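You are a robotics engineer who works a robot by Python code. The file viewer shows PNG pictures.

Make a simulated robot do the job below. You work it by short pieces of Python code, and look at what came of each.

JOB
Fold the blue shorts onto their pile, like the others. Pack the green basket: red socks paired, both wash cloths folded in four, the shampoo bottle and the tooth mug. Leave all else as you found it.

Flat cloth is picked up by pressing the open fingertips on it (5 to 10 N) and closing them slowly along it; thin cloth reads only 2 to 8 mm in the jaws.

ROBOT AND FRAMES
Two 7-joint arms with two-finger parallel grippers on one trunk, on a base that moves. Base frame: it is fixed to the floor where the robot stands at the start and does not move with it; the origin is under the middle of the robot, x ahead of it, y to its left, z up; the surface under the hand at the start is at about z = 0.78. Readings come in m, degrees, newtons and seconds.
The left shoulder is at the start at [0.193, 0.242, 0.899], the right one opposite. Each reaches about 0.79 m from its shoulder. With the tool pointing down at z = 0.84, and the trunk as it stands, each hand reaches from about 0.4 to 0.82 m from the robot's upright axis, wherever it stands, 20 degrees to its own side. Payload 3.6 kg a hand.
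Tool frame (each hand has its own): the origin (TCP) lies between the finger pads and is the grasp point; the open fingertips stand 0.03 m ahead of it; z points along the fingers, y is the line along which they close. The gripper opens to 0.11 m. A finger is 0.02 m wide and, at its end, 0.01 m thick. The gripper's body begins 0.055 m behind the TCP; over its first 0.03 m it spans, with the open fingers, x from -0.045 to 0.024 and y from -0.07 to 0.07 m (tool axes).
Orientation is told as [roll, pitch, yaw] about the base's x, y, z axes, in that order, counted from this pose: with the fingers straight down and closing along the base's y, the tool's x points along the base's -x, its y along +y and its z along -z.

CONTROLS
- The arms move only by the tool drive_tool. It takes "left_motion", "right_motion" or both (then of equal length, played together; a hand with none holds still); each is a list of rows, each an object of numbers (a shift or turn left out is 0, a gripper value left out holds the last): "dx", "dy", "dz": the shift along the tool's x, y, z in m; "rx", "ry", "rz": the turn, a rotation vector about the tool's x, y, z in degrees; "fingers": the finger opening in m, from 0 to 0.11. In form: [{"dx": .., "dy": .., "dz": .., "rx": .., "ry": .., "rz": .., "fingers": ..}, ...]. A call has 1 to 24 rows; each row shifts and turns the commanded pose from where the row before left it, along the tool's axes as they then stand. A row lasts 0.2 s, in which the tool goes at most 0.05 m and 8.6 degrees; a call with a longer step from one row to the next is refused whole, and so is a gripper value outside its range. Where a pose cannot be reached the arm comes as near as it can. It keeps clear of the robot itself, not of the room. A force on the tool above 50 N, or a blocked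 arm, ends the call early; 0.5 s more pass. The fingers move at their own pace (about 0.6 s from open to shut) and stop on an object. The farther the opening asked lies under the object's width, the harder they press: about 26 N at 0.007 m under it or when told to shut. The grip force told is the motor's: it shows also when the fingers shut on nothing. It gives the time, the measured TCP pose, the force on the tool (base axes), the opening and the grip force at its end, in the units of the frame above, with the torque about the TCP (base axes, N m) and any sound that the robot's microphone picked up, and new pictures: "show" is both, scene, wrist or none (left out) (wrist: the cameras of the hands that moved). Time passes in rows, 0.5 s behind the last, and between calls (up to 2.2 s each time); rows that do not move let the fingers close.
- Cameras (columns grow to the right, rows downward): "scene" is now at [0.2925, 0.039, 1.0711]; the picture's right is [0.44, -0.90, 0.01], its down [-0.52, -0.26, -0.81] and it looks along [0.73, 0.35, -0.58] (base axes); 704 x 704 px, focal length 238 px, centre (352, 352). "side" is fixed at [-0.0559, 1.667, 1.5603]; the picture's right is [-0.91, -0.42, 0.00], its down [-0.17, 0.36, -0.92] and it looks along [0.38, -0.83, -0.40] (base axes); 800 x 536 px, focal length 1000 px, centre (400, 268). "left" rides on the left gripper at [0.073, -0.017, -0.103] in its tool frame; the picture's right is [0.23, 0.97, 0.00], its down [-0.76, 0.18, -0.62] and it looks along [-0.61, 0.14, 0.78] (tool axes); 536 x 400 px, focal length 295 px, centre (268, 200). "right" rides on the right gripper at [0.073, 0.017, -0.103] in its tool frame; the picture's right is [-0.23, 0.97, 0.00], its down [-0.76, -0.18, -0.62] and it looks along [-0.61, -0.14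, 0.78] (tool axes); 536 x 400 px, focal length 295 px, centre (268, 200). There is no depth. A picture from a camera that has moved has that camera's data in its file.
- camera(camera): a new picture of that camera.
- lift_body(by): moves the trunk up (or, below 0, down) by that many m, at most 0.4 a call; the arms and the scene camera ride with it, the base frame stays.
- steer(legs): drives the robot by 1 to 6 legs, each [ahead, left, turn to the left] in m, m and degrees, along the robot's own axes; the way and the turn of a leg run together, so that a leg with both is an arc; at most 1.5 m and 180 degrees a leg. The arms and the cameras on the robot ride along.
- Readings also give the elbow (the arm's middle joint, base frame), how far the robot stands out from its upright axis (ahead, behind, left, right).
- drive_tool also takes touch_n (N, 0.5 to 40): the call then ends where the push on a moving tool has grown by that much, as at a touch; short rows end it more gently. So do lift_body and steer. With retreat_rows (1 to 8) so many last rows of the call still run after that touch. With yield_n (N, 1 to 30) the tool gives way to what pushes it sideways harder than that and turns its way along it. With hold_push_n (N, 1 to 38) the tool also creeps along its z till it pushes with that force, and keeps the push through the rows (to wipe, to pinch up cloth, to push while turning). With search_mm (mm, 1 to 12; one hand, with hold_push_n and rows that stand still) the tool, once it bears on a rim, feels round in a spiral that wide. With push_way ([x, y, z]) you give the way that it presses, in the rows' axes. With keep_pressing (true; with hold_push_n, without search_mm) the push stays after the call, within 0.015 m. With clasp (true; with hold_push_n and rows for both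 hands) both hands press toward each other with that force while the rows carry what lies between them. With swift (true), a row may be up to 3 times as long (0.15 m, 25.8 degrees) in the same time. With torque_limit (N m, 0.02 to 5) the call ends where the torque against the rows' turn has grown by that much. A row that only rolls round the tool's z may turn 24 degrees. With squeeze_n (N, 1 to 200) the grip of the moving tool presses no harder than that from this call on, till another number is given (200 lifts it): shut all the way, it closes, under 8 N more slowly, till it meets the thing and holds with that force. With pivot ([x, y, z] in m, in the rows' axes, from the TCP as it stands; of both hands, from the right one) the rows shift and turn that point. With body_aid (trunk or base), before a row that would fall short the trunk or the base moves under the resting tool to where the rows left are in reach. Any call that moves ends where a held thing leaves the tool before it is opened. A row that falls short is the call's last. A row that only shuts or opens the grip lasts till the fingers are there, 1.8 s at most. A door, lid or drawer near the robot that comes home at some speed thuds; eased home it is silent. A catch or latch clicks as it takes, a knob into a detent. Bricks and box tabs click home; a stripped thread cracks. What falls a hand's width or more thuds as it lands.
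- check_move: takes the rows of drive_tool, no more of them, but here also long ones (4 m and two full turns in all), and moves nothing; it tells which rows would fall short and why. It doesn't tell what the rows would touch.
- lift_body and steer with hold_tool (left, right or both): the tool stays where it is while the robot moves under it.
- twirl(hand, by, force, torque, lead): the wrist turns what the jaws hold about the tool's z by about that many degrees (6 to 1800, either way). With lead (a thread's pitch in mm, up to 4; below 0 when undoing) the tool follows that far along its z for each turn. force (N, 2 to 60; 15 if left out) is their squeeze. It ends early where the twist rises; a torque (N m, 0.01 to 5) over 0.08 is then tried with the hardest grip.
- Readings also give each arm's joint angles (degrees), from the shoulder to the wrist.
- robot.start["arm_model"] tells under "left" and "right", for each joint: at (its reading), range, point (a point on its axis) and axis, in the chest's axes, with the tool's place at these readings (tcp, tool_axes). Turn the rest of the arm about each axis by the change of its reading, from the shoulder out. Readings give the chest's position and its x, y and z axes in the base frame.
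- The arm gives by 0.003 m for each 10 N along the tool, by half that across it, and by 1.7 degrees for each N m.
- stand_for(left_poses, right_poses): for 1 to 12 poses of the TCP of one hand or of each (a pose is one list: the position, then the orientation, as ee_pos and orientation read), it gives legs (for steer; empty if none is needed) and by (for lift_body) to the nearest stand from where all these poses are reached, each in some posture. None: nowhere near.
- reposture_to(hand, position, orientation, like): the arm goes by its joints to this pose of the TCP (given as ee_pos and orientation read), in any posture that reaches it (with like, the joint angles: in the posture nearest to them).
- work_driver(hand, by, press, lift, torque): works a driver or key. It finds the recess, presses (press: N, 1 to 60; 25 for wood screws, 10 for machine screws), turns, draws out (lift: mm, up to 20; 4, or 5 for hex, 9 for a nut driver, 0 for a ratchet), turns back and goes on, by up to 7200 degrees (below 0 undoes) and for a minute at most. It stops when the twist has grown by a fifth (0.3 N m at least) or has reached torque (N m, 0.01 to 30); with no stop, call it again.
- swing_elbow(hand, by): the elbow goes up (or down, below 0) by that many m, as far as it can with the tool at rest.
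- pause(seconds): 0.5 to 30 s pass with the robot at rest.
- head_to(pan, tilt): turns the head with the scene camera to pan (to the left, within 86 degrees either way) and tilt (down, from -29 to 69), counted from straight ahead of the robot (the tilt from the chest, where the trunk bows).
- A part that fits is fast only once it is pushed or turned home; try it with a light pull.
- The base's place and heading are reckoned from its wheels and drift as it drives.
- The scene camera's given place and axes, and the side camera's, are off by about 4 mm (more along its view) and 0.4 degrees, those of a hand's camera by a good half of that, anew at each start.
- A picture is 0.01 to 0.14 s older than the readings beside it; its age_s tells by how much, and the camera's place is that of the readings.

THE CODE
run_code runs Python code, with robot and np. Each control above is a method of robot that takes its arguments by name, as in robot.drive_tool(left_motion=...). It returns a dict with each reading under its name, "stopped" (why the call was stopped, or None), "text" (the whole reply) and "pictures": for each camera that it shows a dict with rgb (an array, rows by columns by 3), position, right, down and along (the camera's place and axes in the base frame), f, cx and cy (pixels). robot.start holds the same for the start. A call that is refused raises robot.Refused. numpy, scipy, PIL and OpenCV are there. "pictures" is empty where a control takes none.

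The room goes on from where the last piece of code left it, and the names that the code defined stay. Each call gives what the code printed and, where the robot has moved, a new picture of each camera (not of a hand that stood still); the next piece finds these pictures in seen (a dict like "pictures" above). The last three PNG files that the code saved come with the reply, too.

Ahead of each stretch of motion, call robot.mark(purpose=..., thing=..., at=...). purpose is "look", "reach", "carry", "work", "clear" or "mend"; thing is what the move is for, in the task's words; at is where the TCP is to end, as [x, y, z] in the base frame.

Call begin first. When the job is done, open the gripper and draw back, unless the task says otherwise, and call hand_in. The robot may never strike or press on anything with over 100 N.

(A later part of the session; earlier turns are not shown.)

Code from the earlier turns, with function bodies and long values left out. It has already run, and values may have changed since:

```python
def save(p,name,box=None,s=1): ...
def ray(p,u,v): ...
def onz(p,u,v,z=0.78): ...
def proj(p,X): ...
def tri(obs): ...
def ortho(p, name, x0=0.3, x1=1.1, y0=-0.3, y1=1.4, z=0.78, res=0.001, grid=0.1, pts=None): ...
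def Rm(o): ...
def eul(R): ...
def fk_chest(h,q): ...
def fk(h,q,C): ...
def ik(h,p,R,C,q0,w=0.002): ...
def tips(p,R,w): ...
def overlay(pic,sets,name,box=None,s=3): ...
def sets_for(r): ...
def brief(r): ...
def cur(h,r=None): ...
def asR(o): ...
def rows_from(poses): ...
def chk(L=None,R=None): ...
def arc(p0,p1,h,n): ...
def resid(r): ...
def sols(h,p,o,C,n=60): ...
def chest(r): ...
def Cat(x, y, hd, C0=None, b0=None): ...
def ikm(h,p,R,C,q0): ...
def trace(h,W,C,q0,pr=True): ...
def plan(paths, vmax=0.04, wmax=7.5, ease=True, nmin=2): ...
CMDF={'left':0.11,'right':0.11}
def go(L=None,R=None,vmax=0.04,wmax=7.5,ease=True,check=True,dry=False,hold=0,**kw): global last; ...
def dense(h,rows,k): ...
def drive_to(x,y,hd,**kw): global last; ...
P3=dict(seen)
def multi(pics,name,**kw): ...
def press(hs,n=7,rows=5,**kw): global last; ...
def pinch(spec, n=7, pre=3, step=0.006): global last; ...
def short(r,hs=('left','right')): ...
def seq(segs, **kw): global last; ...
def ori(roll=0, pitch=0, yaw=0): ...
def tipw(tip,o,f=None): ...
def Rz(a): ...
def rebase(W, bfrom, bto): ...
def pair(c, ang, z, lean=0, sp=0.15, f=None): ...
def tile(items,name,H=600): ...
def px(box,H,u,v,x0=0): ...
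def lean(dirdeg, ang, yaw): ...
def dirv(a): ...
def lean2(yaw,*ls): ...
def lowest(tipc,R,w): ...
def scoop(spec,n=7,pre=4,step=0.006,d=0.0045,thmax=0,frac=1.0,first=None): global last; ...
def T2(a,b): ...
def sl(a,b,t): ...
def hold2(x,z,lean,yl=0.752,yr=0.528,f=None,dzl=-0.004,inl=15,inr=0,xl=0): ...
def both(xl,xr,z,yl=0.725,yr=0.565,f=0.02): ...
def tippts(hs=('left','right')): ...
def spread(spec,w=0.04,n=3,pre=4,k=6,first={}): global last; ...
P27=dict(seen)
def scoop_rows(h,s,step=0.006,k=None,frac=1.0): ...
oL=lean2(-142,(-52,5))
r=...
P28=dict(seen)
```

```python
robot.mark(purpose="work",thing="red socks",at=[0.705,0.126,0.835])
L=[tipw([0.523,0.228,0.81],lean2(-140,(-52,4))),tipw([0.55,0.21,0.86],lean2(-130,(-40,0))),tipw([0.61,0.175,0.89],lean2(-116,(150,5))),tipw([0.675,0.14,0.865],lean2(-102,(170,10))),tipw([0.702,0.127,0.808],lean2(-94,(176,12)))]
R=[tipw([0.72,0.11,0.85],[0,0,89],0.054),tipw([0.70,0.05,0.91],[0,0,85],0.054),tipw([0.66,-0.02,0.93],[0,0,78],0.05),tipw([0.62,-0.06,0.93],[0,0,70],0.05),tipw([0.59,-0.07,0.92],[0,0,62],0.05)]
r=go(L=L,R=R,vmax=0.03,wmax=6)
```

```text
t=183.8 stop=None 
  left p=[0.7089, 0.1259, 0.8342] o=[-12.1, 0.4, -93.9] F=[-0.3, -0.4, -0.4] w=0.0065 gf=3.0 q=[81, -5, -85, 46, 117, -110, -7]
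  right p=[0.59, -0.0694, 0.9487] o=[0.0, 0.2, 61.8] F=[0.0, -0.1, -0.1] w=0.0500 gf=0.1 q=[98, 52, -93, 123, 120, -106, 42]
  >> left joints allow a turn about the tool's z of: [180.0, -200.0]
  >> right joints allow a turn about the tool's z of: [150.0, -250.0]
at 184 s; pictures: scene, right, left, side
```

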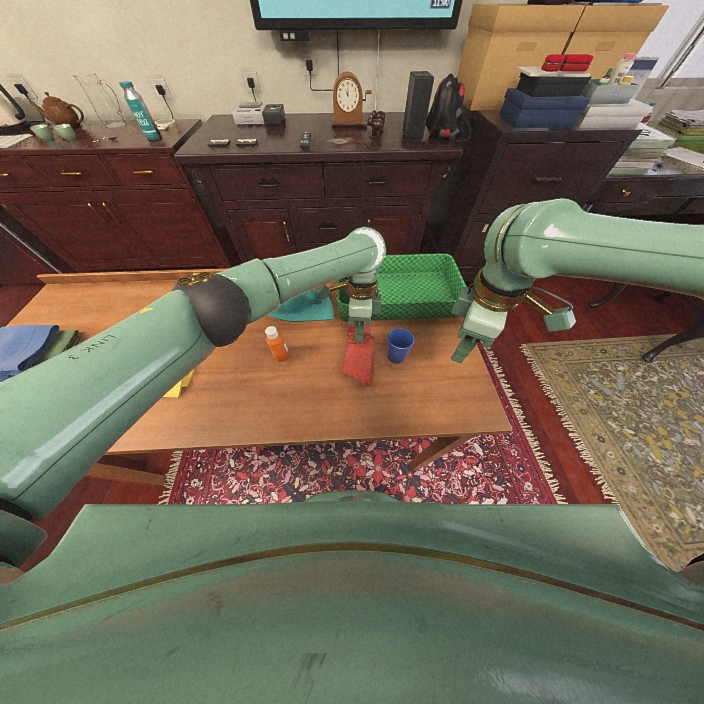

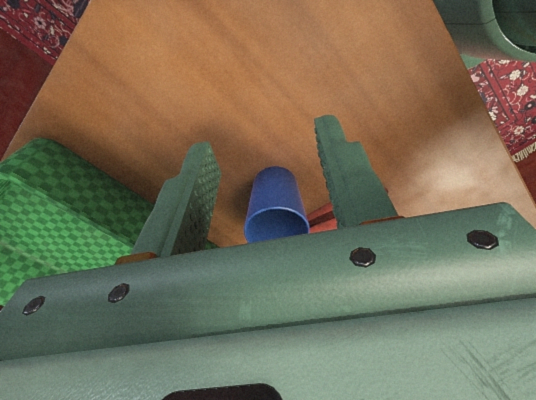

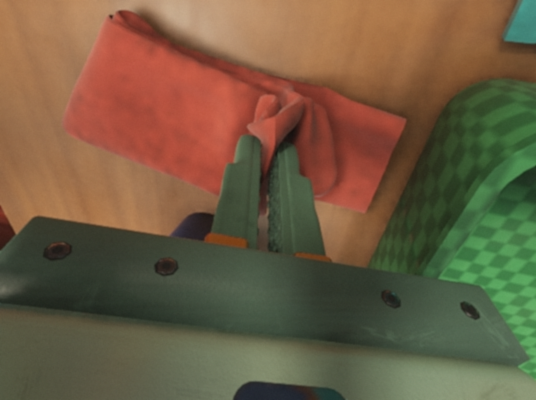

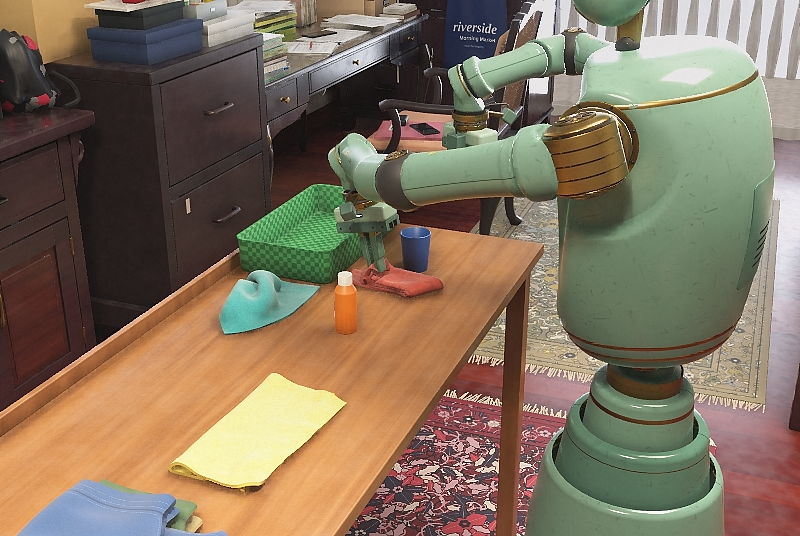

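```python
robot.mark(purpose="clear",thing="red socks",at=[0.68,0.30,0.96])
r=seq([(3,{'left':tipw([0.714,0.127,0.806],lean2(-94,(176,5)),0.028)}),(3,{'left':tipw([0.742,0.126,0.803],lean2(-94,(0,3)),0.028)}),(2,{'left':tipw([0.742,0.13,0.85],lean2(-94,(0,4)),0.028)})])
robot.mark(purpose="reach",thing="red socks",at=[0.60,0.125,0.86])
if r: r=go(L=[tipw([0.70,0.20,0.925],lean2(-92,(0,2))),tipw([0.64,0.33,0.945],[0,0,-90]),tipw([0.60,0.42,0.945],[0,0,-90])],
     R=[tipw([0.585,-0.05,0.92],lean2(68,(0,1))),tipw([0.585,0.05,0.90],lean2(82,(0,5))),tipw([0.597,0.122,0.84],lean2(90,(0,8)),0.055)],vmax=0.04)
```

```text
t=185.7 stop=None 
  left p=[0.7388, 0.1312, 0.8805] o=[4.3, 0.0, -94.1] F=[-0.2, 0.2, -0.3] w=0.0277 gf=0.0 q=[85, 3, -85, 64, 104, -103, -1]
  >> left joints allow a turn about the tool's z of: [180.0, -200.0]
t=188.7 stop=None 
  left p=[0.601, 0.419, 0.9766] o=[-0.1, 0.1, -90.2] F=[-0.3, -0.2, -0.2] w=0.0277 gf=0.0 q=[94, 63, -83, 121, 127, -115, 6]
  right p=[0.5926, 0.1217, 0.8697] o=[-8.3, 0.2, 90.1] F=[-0.1, -0.1, -0.1] w=0.0554 gf=0.0 q=[86, 17, -96, 109, 99, -104, 36]
  >> left joints allow a turn about the tool's z of: [210.0, -170.0]
  >> right joints allow a turn about the tool's z of: [130.0, -230.0]
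at 189 s; pictures: scene, right, left, side
```

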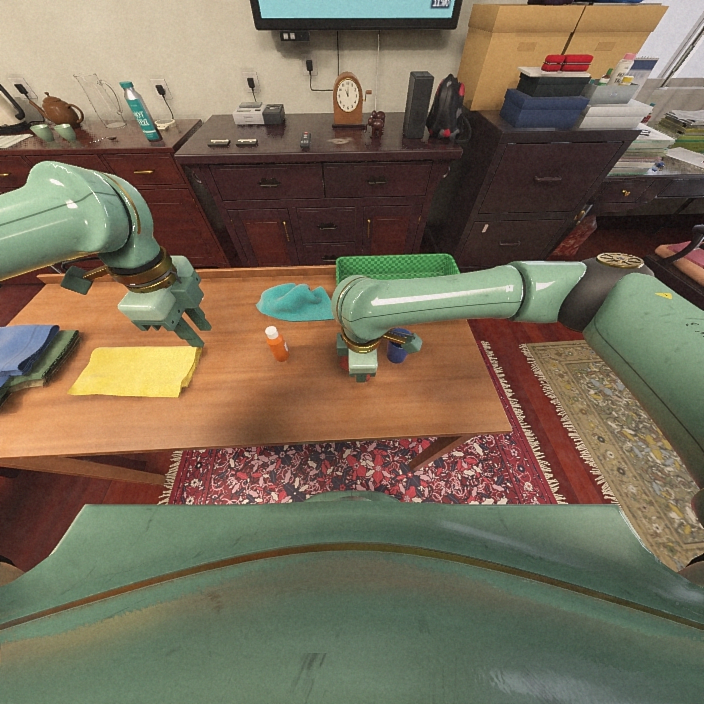

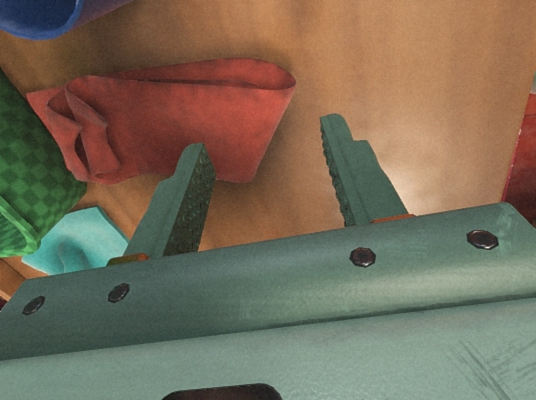

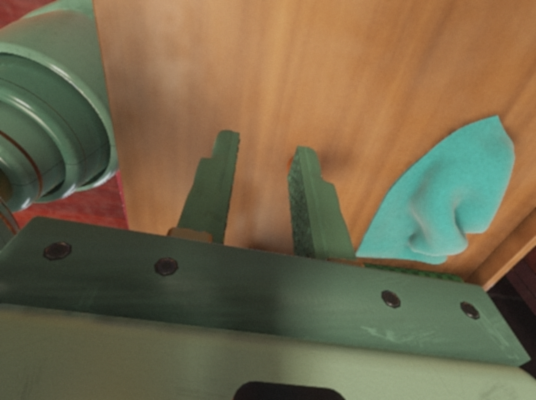

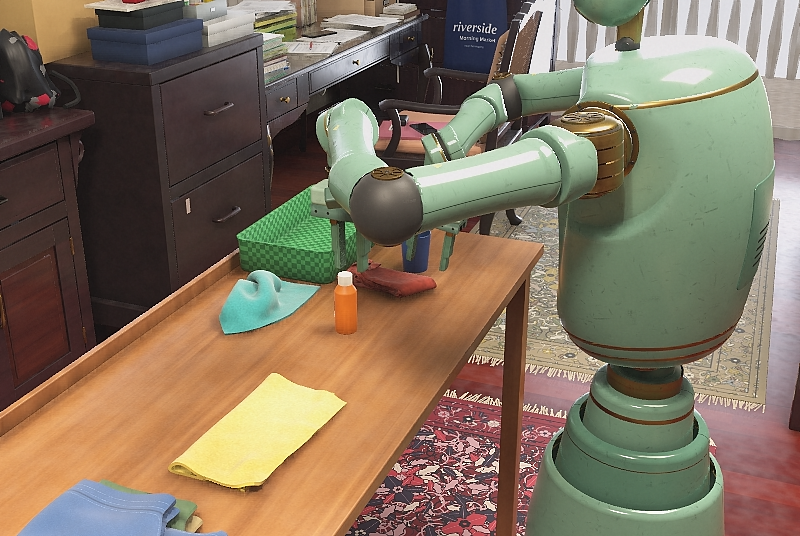

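```python
P29=dict(seen)
multi([P29['right']],'a.png',x0=0.54,x1=0.80,y0=0.04,y1=0.22,res=0.0004,grid=0.05,z=0.795,pts=tippts(['right']))
save(P29['right'],'b.png',(10,40,310,200),4)
```

```text
at 189 s; pictures: a.png, b.png
```

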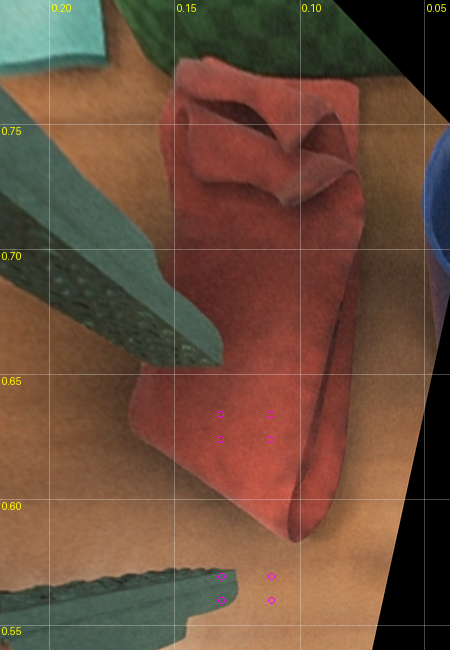

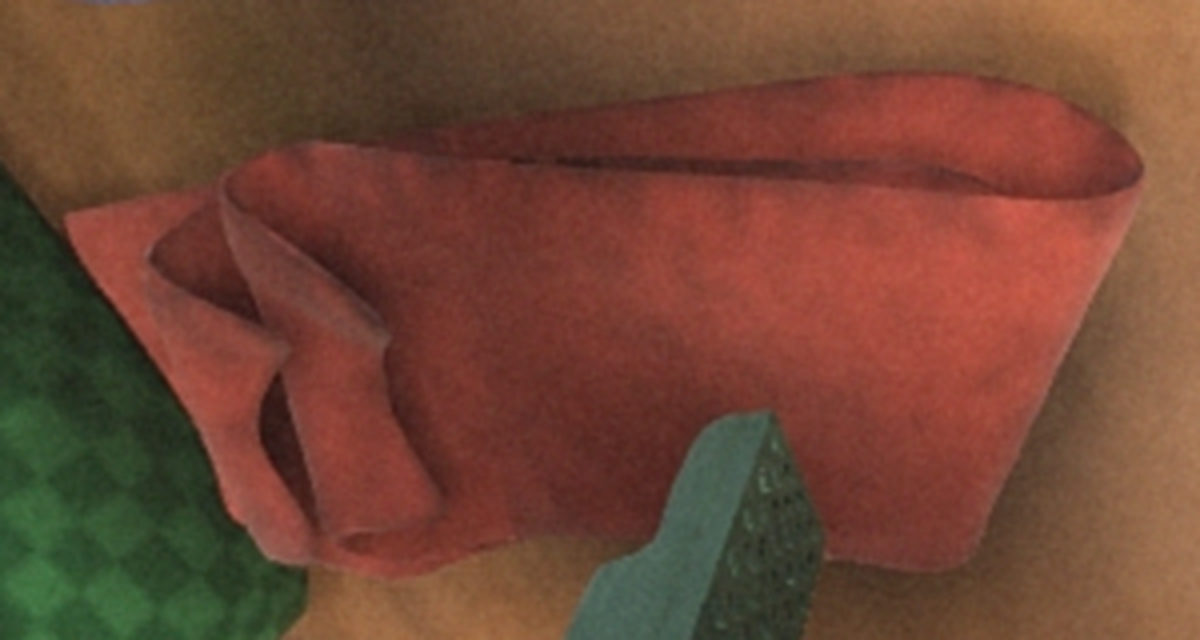

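```python
robot.mark(purpose="reach",thing="red socks",at=[0.617,0.122,0.82])
o=lean2(82,(-8,6))
r=go(R=[tipw([0.615,0.122,0.82],o,0.066),tipw([0.619,0.122,0.791],o,0.066)],vmax=0.02)
robot.mark(purpose="work",thing="red socks",at=[0.645,0.118,0.818])
if r: r=scoop({'right':-1},n=6,pre=5)
```

```text
t=189.8 stop=None 
  right p=[0.6162, 0.1225, 0.8208] o=[-5.8, 0.1, 82.1] F=[-0.3, 0.4, 0.2] w=0.0662 gf=0.0 q=[80, 15, -96, 98, 95, -99, 34]
  >> right joints allow a turn about the tool's z of: [130.0, -210.0]
t=193.9 stop=None 
  right p=[0.6465, 0.1185, 0.8188] o=[-6.2, -0.4, 82.1] F=[-0.7, -1.1, 4.8] w=0.0097 gf=25.4 q=[80, 15, -94, 92, 94, -97, 27]
  >> left_mean force: [-0.21, -0.09, -0.31]
  >> right_mean force: [-1.1, -1.01, 5.77]
  >> right joints allow a turn about the tool's z of: [140.0, -200.0]
at 194 s; pictures: scene, right, side
```

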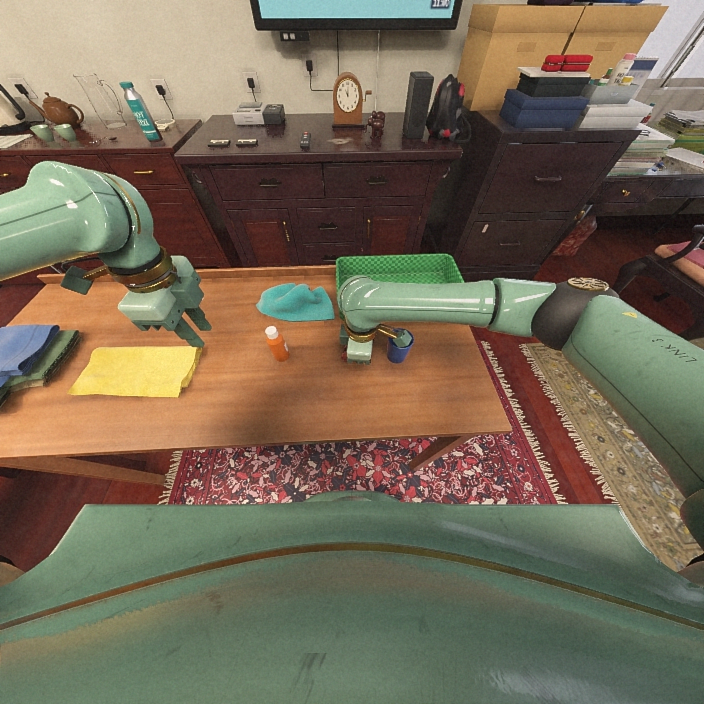

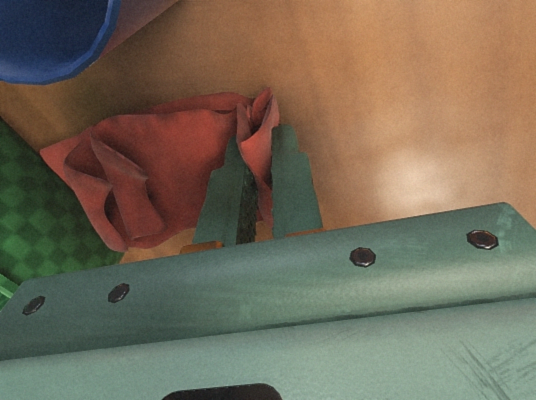

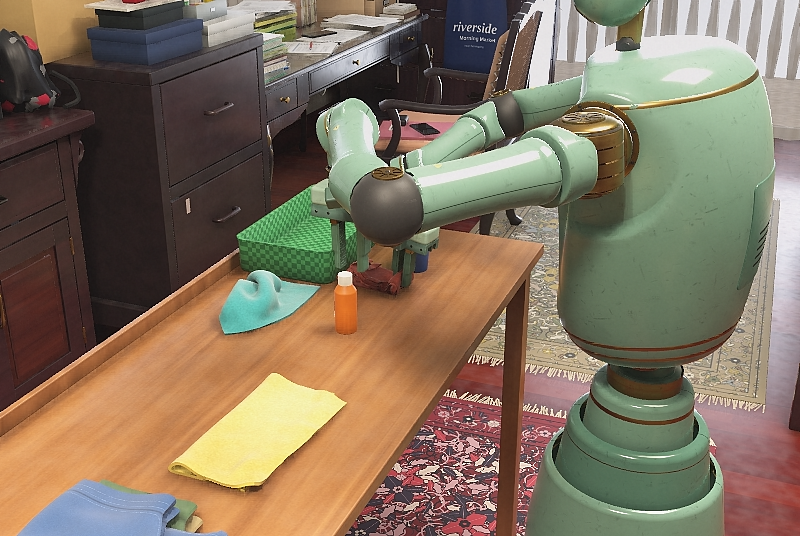

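```python
robot.mark(purpose="carry",thing="red socks",at=[0.83,-0.11,1.03])
r=go(R=[tipw([0.665,0.118,0.86],lean2(80,(-8,4))),tipw([0.70,0.10,0.97],lean2(60,(0,3))),tipw([0.78,0.0,1.01],lean2(20,(0,6))),tipw([0.838,-0.11,1.0],lean2(-5,(0,8)))],vmax=0.035,hold=2)
```

```text
t=198.1 stop=None 
  right p=[0.8348, -0.1101, 1.0256] o=[0.4, -7.7, -5.1] F=[-0.2, 0.1, -0.4] w=0.0090 gf=25.0 q=[107, 27, -96, 55, 125, -103, 65]
  >> left_mean force: [-0.2, -0.07, -0.31]
  >> right_mean force: [-0.19, 0.06, -0.32]
  >> right joints allow a turn about the tool's z of: [120.0, -260.0]
at 198 s; pictures: scene, right, side
```

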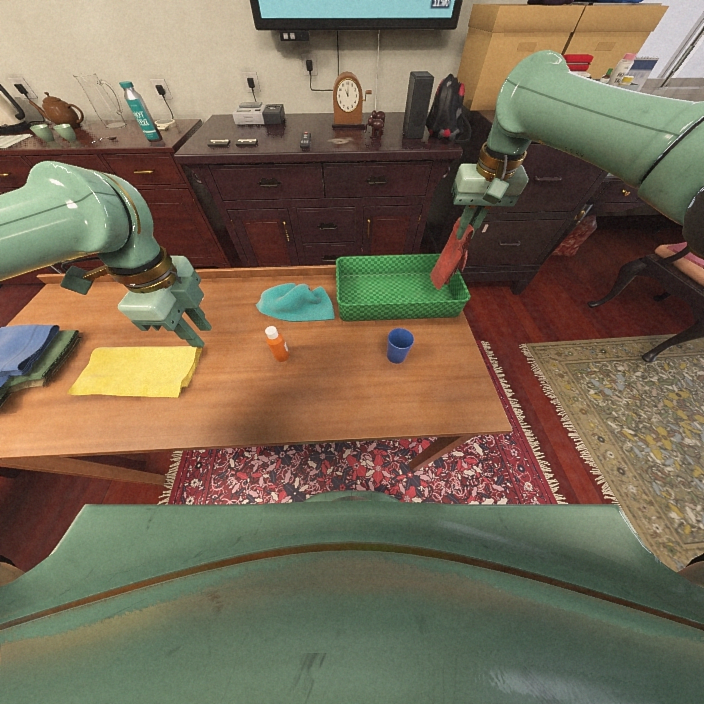

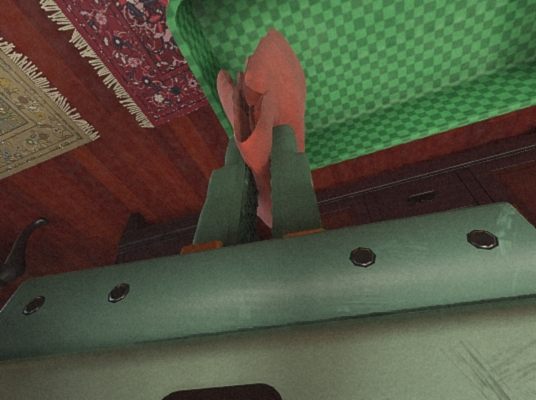

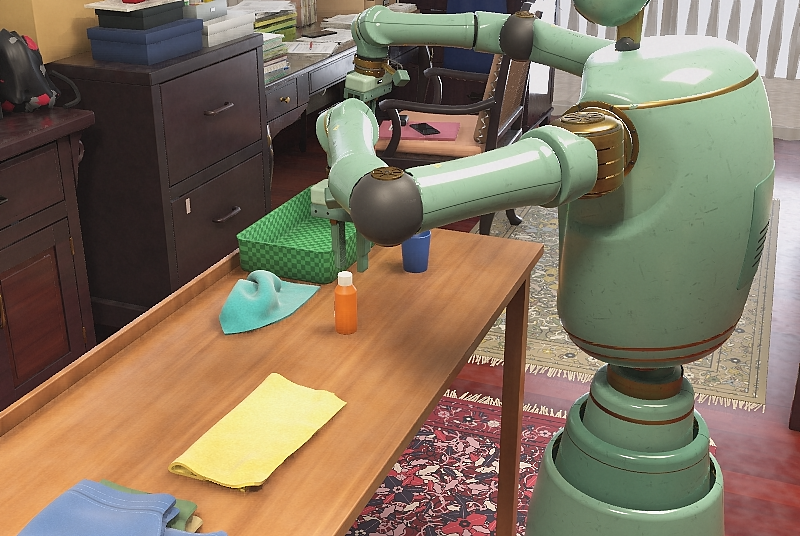

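```python
P30=dict(seen)
tile([(P30['scene'],(415,205,490,305)),(P30['right'],(195,10,330,190))],'a.png',700)
print(tri([(P30['scene'],439,289),(P30['right'],273,29)]))
multi([P30['scene'],P30['right']],'b.png',x0=0.74,x1=1.02,y0=-0.22,y1=0.22,res=0.0006,grid=0.05,z=0.85)
```

```text
(array([ 0.82597325, -0.09770756,  0.85587477]), [array([-0.1, -0.1]), array([-0.4, -0.1])])
at 198 s; pictures: a.png, b.png
```

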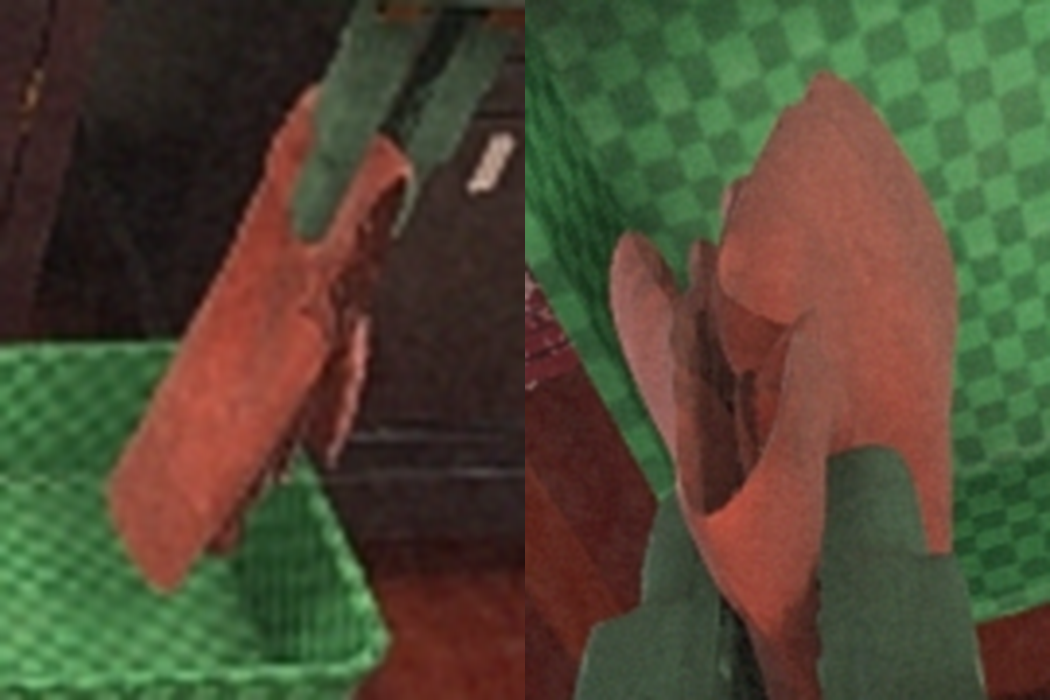

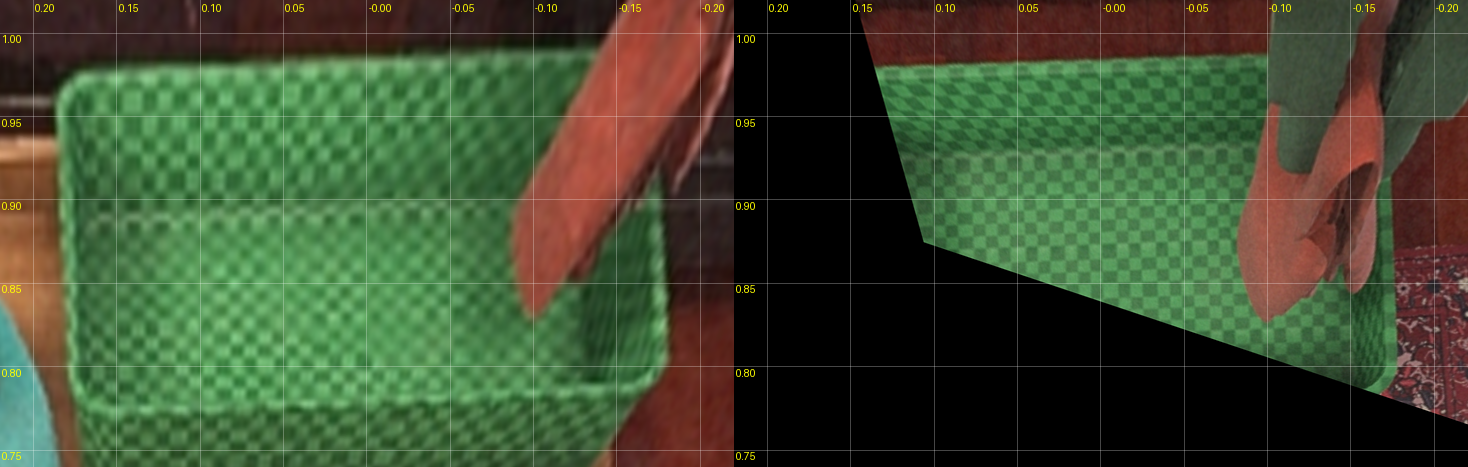

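```python
robot.mark(purpose="carry",thing="red socks",at=[0.826,-0.01,0.838])
def oS(l): return lean2(-5,(0,9),(-90,l))
r=go(R=[tipw([0.833,-0.125,0.955],oS(0)),tipw([0.833,-0.142,0.927],oS(4)),tipw([0.832,-0.108,0.892],oS(10)),tipw([0.831,-0.06,0.85],oS(14)),tipw([0.83,-0.018,0.808],oS(14))],vmax=0.022)
```

```text
t=201.7 stop=None 
  right p=[0.8251, -0.0109, 0.8369] o=[-13.0, -10.3, -2.7] F=[-0.3, 0.1, -0.1] w=0.0090 gf=24.7 q=[89, 8, -102, 46, 102, -89, 73]
  >> right joints allow a turn about the tool's z of: [90.0, -250.0]
at 202 s; pictures: scene, right, side
```

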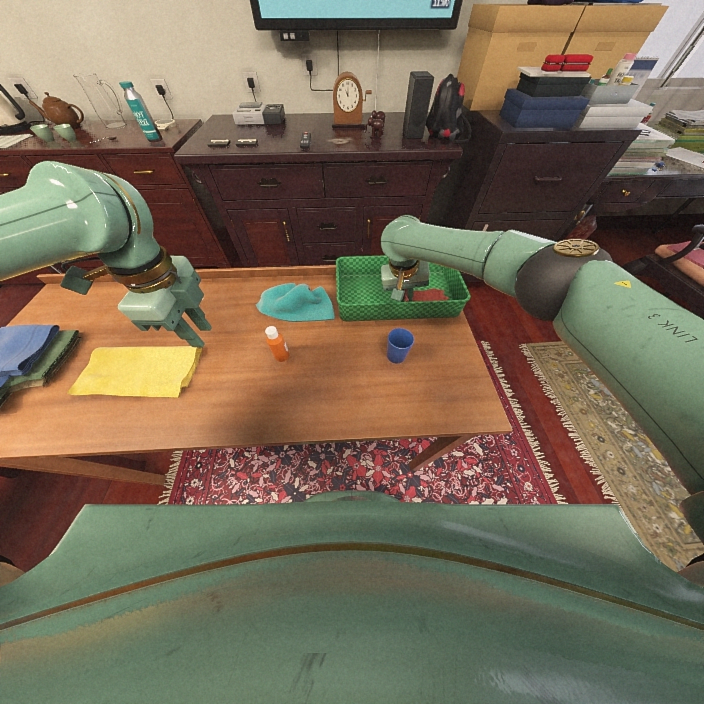

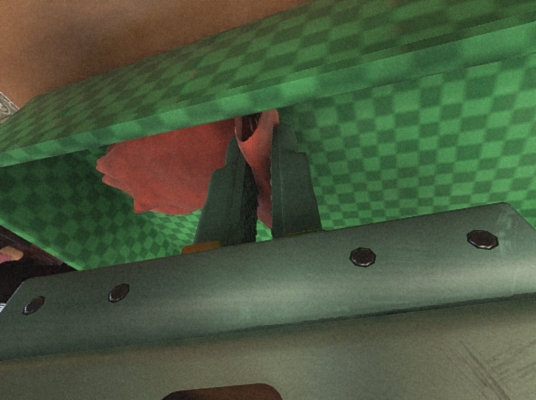

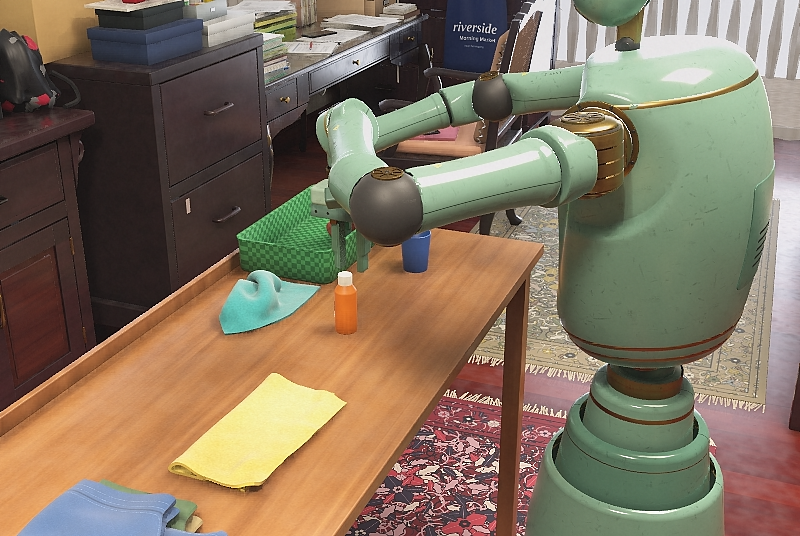

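```python
robot.mark(purpose="clear",thing="red socks",at=[0.80,0.0,0.97])
r=seq([(3,{'right':tipw([0.83,-0.002,0.807],oS(8),0.042)}),(2,{'right':tipw([0.83,0.015,0.812],oS(3),0.042)}),(3,{'right':tipw([0.825,0.02,0.885],oS(0),0.042)}),(2,{'right':tipw([0.795,0.01,0.945],lean2(5,(0,3)),0.042)})])
```

```text
t=204.7 stop=None 
  right p=[0.7948, 0.0115, 0.9745] o=[-0.5, -2.8, 4.7] F=[-0.2, 0.0, -0.2] w=0.0421 gf=0.0 q=[102, 18, -95, 62, 124, -104, 72]
  >> right joints allow a turn about the tool's z of: [120.0, -270.0]
at 205 s; pictures: scene, right, side
```

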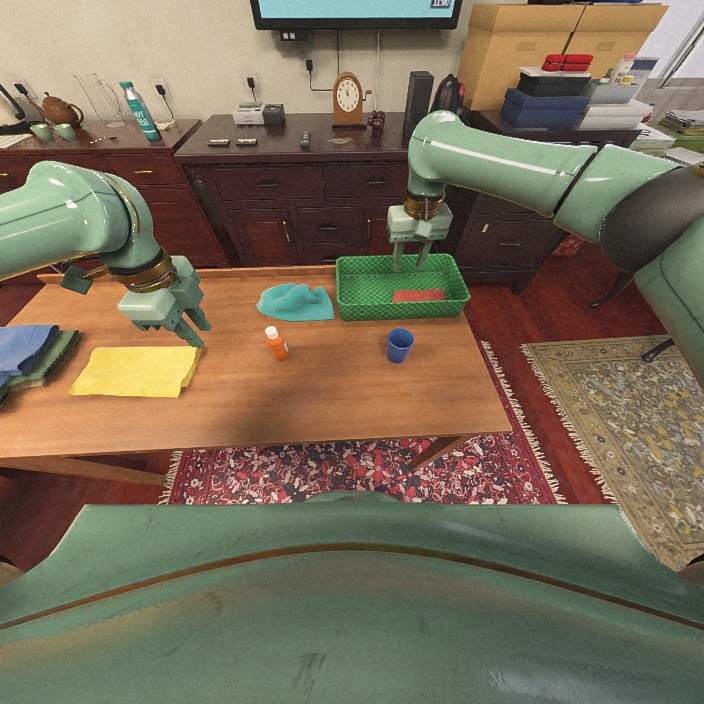

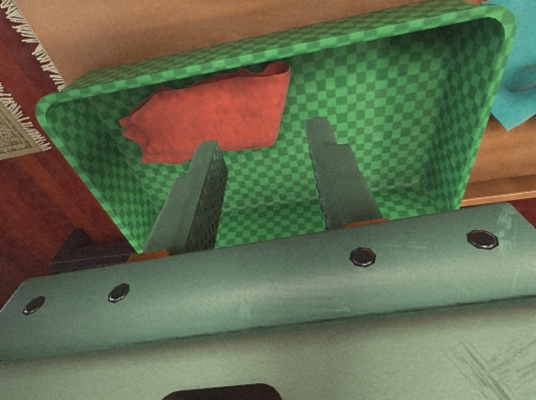

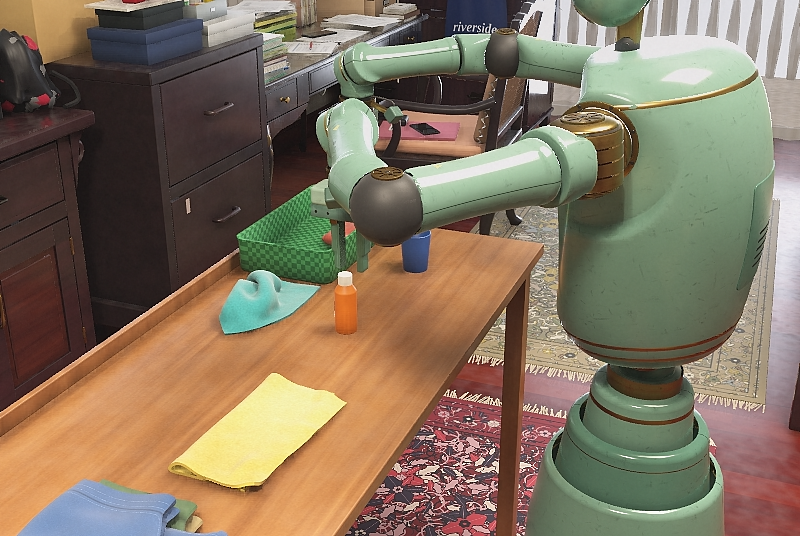

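```python
P31=dict(seen)
multi([P31['right']],'a.png',x0=0.74,x1=1.02,y0=-0.22,y1=0.22,res=0.0004,grid=0.05,z=0.795)
tile([(P29['left'],(345,100,530,280)),(P31['side'],(205,255,335,345))],'b.png',600)
tile([(P31['scene'],(245,272,345,332)),(P3['left'],(0,0,170,110))],'c.png',480)
```

```text
at 205 s; pictures: a.png, b.png, c.png
```

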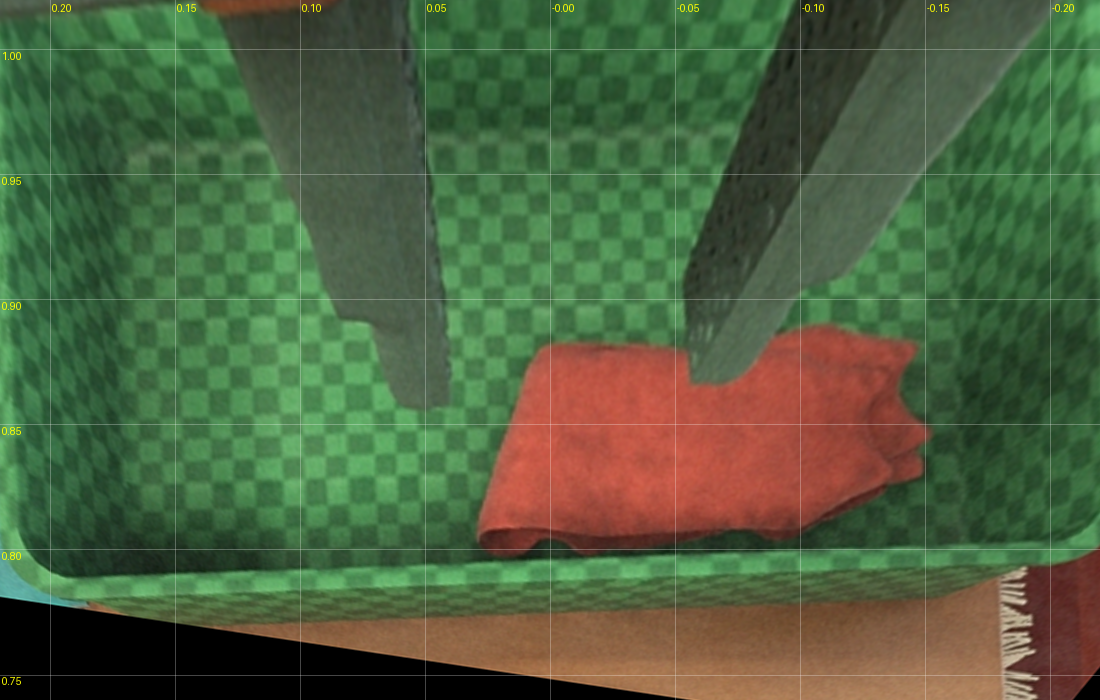

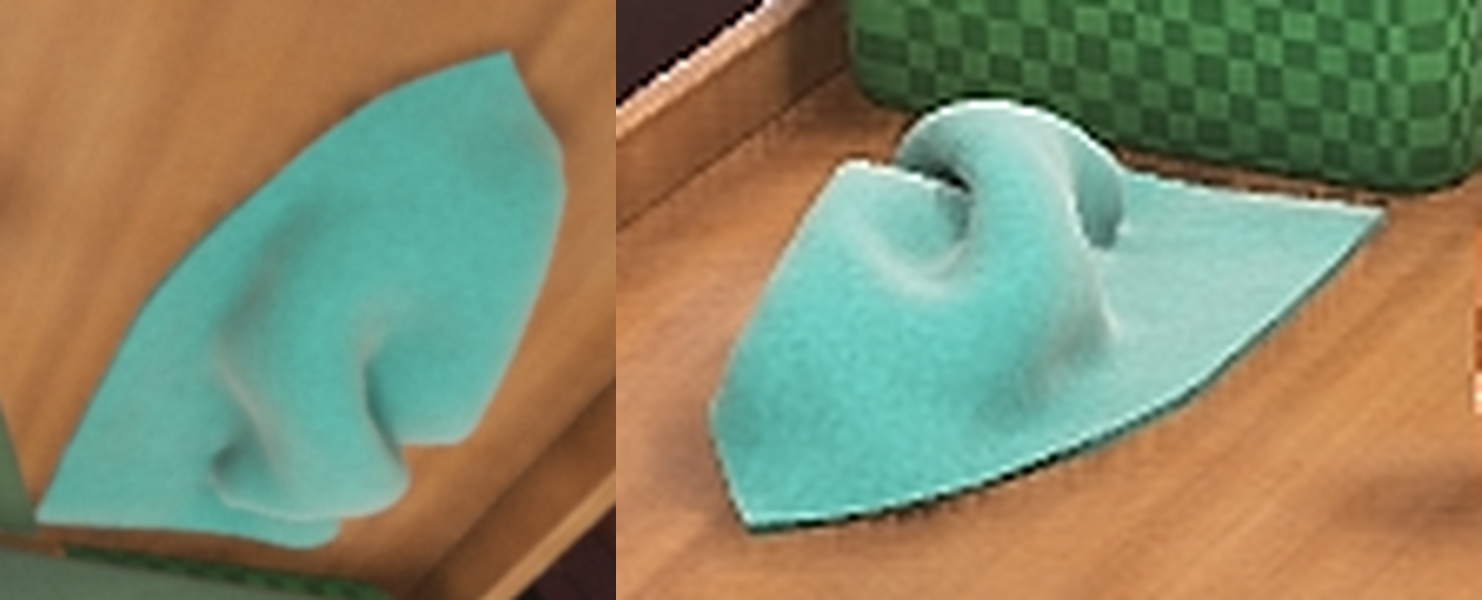

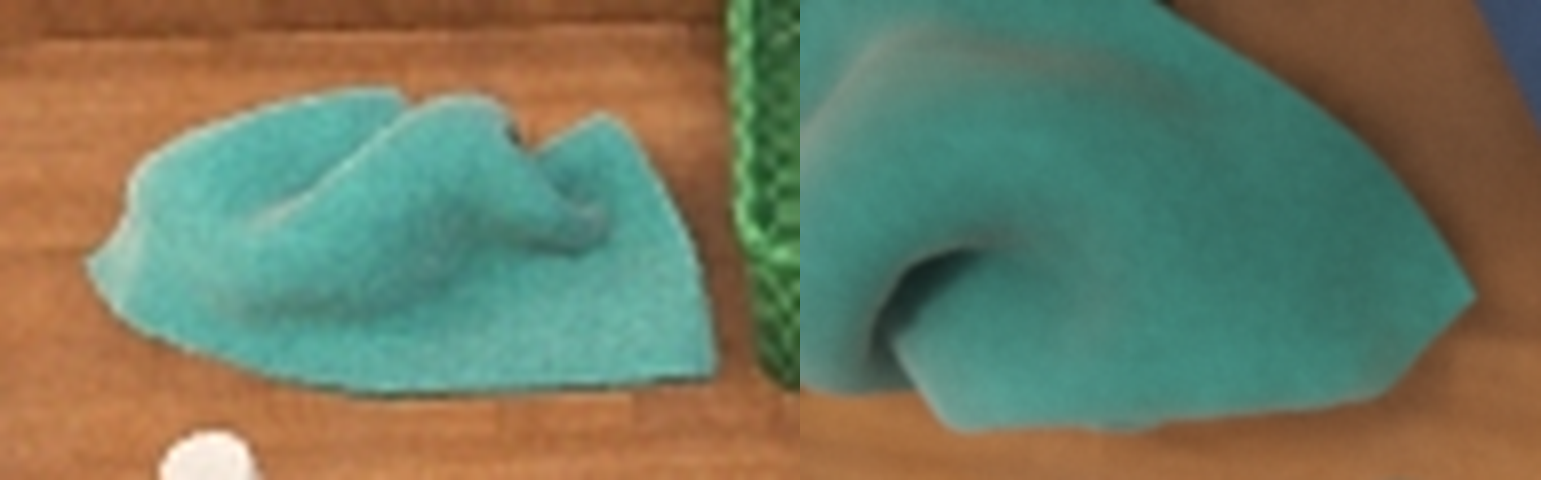

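```python
robot.mark(purpose="reach",thing="yellow wash cloth",at=[0.625,0.77,0.87])
r=drive_to(0.21,0.55,0)
oL=lean2(0,(-90,5))
r=go(L=[tipw([0.625,0.775,0.84],oL,0.04)],R=[tipw([0.66,0.36,0.95],[0,0,0],0.05)])
```

```text
t=207.6 stop=None 
  left p=[0.6143, 0.8155, 0.9764] o=[-0.2, 0.0, -89.7] F=[-0.1, -0.1, -0.2] w=0.0277 gf=0.1 q=[94, 65, -82, 126, 127, -114, 8]
  right p=[0.8107, 0.4096, 0.974] o=[-0.4, -2.4, 5.2] F=[-0.2, 0.0, -0.2] w=0.0421 gf=0.0 q=[103, 21, -95, 70, 125, -104, 77]
  base [0.2114, 0.537, 0.2]
t=211.6 stop=None 
  left p=[0.6216, 0.7789, 0.8697] o=[-5.1, -0.1, 0.0] F=[-0.3, 0.2, -0.2] w=0.0396 gf=0.0 q=[85, 60, -93, 121, 104, -91, 89]
  right p=[0.6571, 0.3601, 0.9807] o=[-0.1, -0.2, 0.0] F=[-0.1, 0.0, -0.2] w=0.0500 gf=0.2 q=[110, 44, -101, 115, 126, -101, 102]
  >> left joints allow a turn about the tool's z of: [260.0, -80.0]
  >> right joints allow a turn about the tool's z of: [100.0, -310.0]
at 212 s; pictures: scene, right, left, side
```

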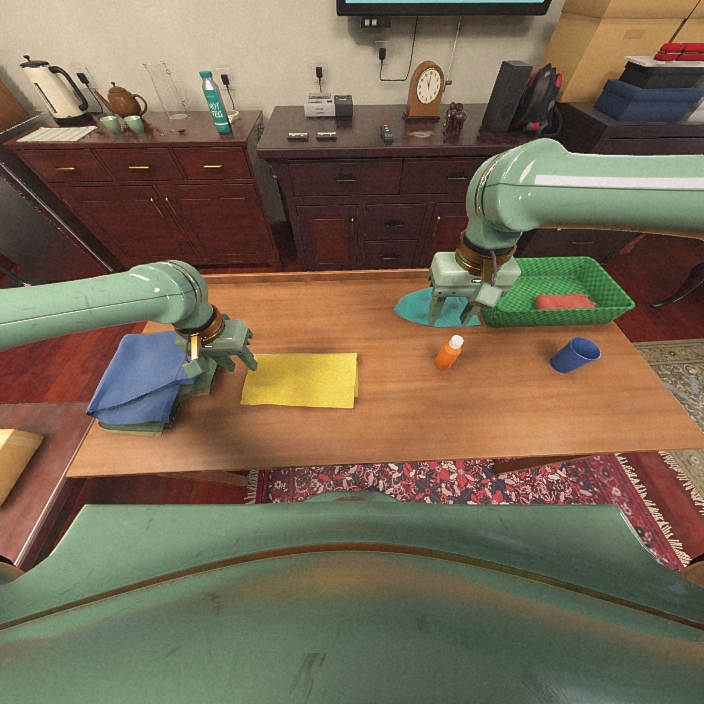

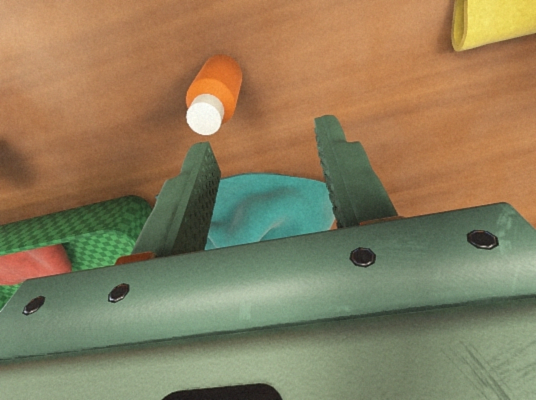

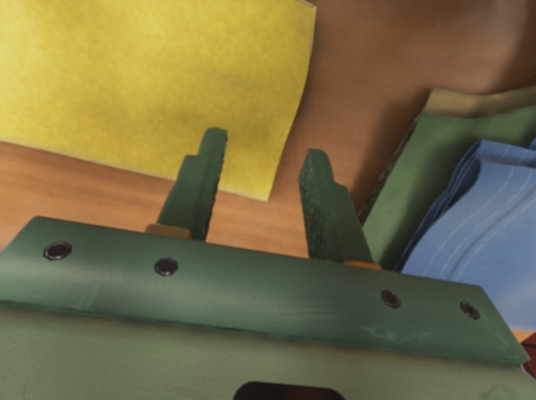

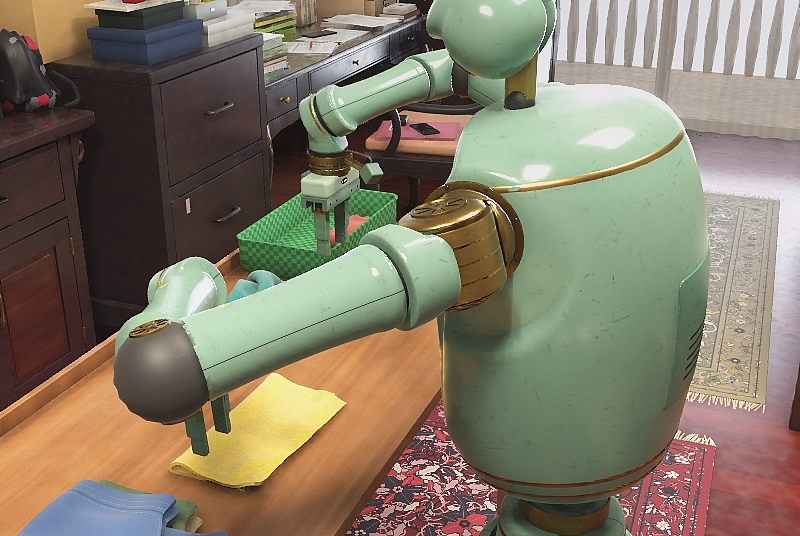

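```python
P32=dict(seen)
multi([P32['scene'],P32['left'],P32['right']],'a.png',x0=0.50,x1=0.74,y0=0.49,y1=0.83,res=0.00066,grid=0.05,z=0.789,pts=tippts(['left']))
```

```text
at 212 s; pictures: a.png
```

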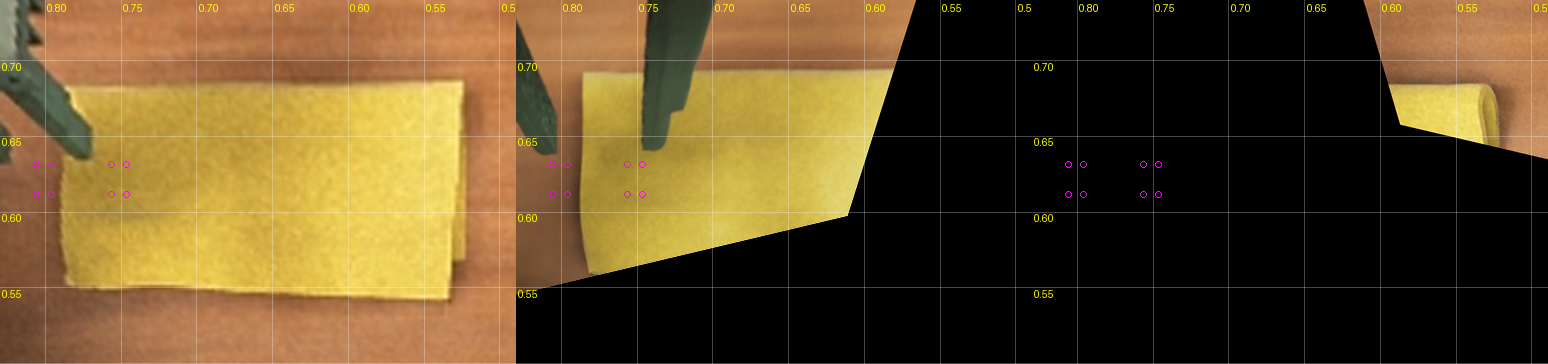

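```python
r=go(L=[tipw([0.624,0.772,0.788],oL,0.044)],vmax=0.02)
robot.mark(purpose="work",thing="yellow wash cloth",at=[0.624,0.755,0.813])
if r: r=scoop({'left':-1},n=6,pre=5)
```

```text
t=212.8 stop=None 
  left p=[0.6244, 0.7744, 0.8185] o=[-4.9, 0.0, -0.2] F=[-0.2, 0.2, -0.1] w=0.0436 gf=0.1 q=[78, 56, -94, 116, 96, -85, 86]
  >> left joints allow a turn about the tool's z of: [260.0, -80.0]
t=215.9 stop=None 
  left p=[0.6241, 0.7552, 0.8154] o=[-5.2, -0.3, 0.1] F=[0.0, 2.4, 5.9] w=0.0086 gf=18.0 q=[78, 54, -94, 116, 95, -85, 89]
  >> left_mean force: [-0.05, 2.54, 6.49]
  >> right_mean force: [0.05, 0.11, -0.26]
  >> left joints allow a turn about the tool's z of: [260.0, -80.0]
at 216 s; pictures: scene, left, side
```

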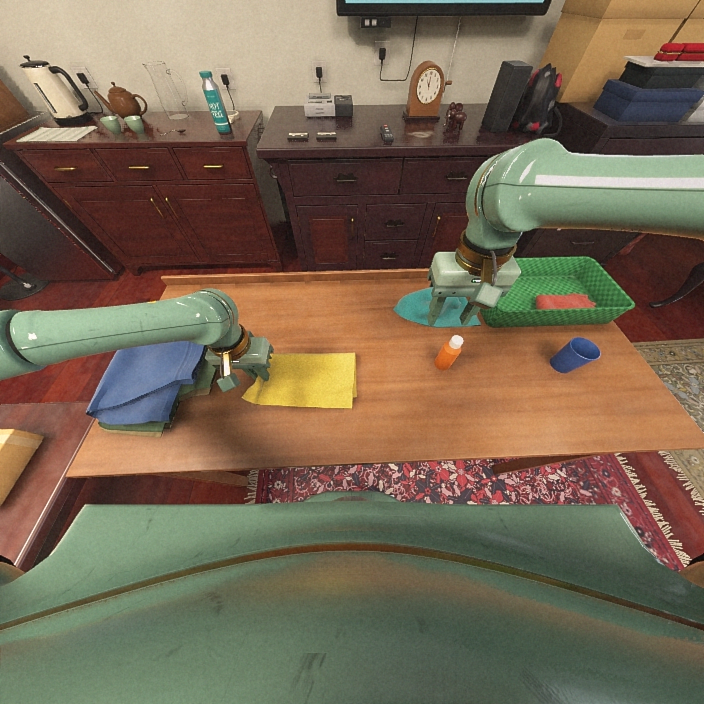

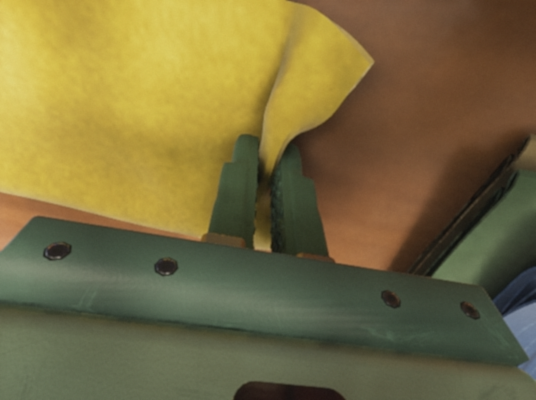

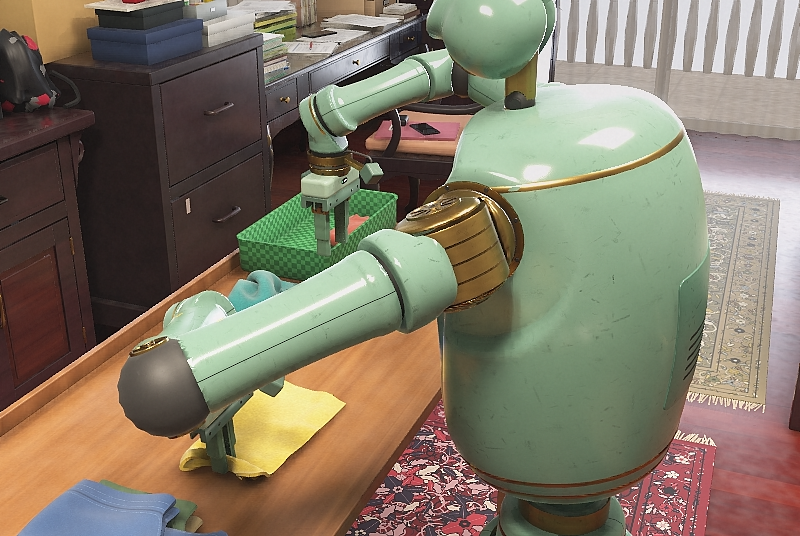

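```python
robot.mark(purpose="work",thing="yellow wash cloth",at=[0.624,0.655,0.91])
r=go(L=[tipw([0.624,0.745,0.82],lean2(0,(-90,4))),tipw([0.624,0.71,0.868],lean2(0,(90,2))),tipw([0.623,0.655,0.885],lean2(0,(90,10)))],vmax=0.025)
```

```text
t=218.0 stop=None 
  left p=[0.6235, 0.649, 0.9115] o=[10.1, 0.3, -0.1] F=[0.3, -0.6, -0.4] w=0.0079 gf=14.1 q=[100, 27, -102, 114, 120, -108, 121]
  >> left joints allow a turn about the tool's z of: [320.0, -80.0]
at 218 s; pictures: scene, left, side
```

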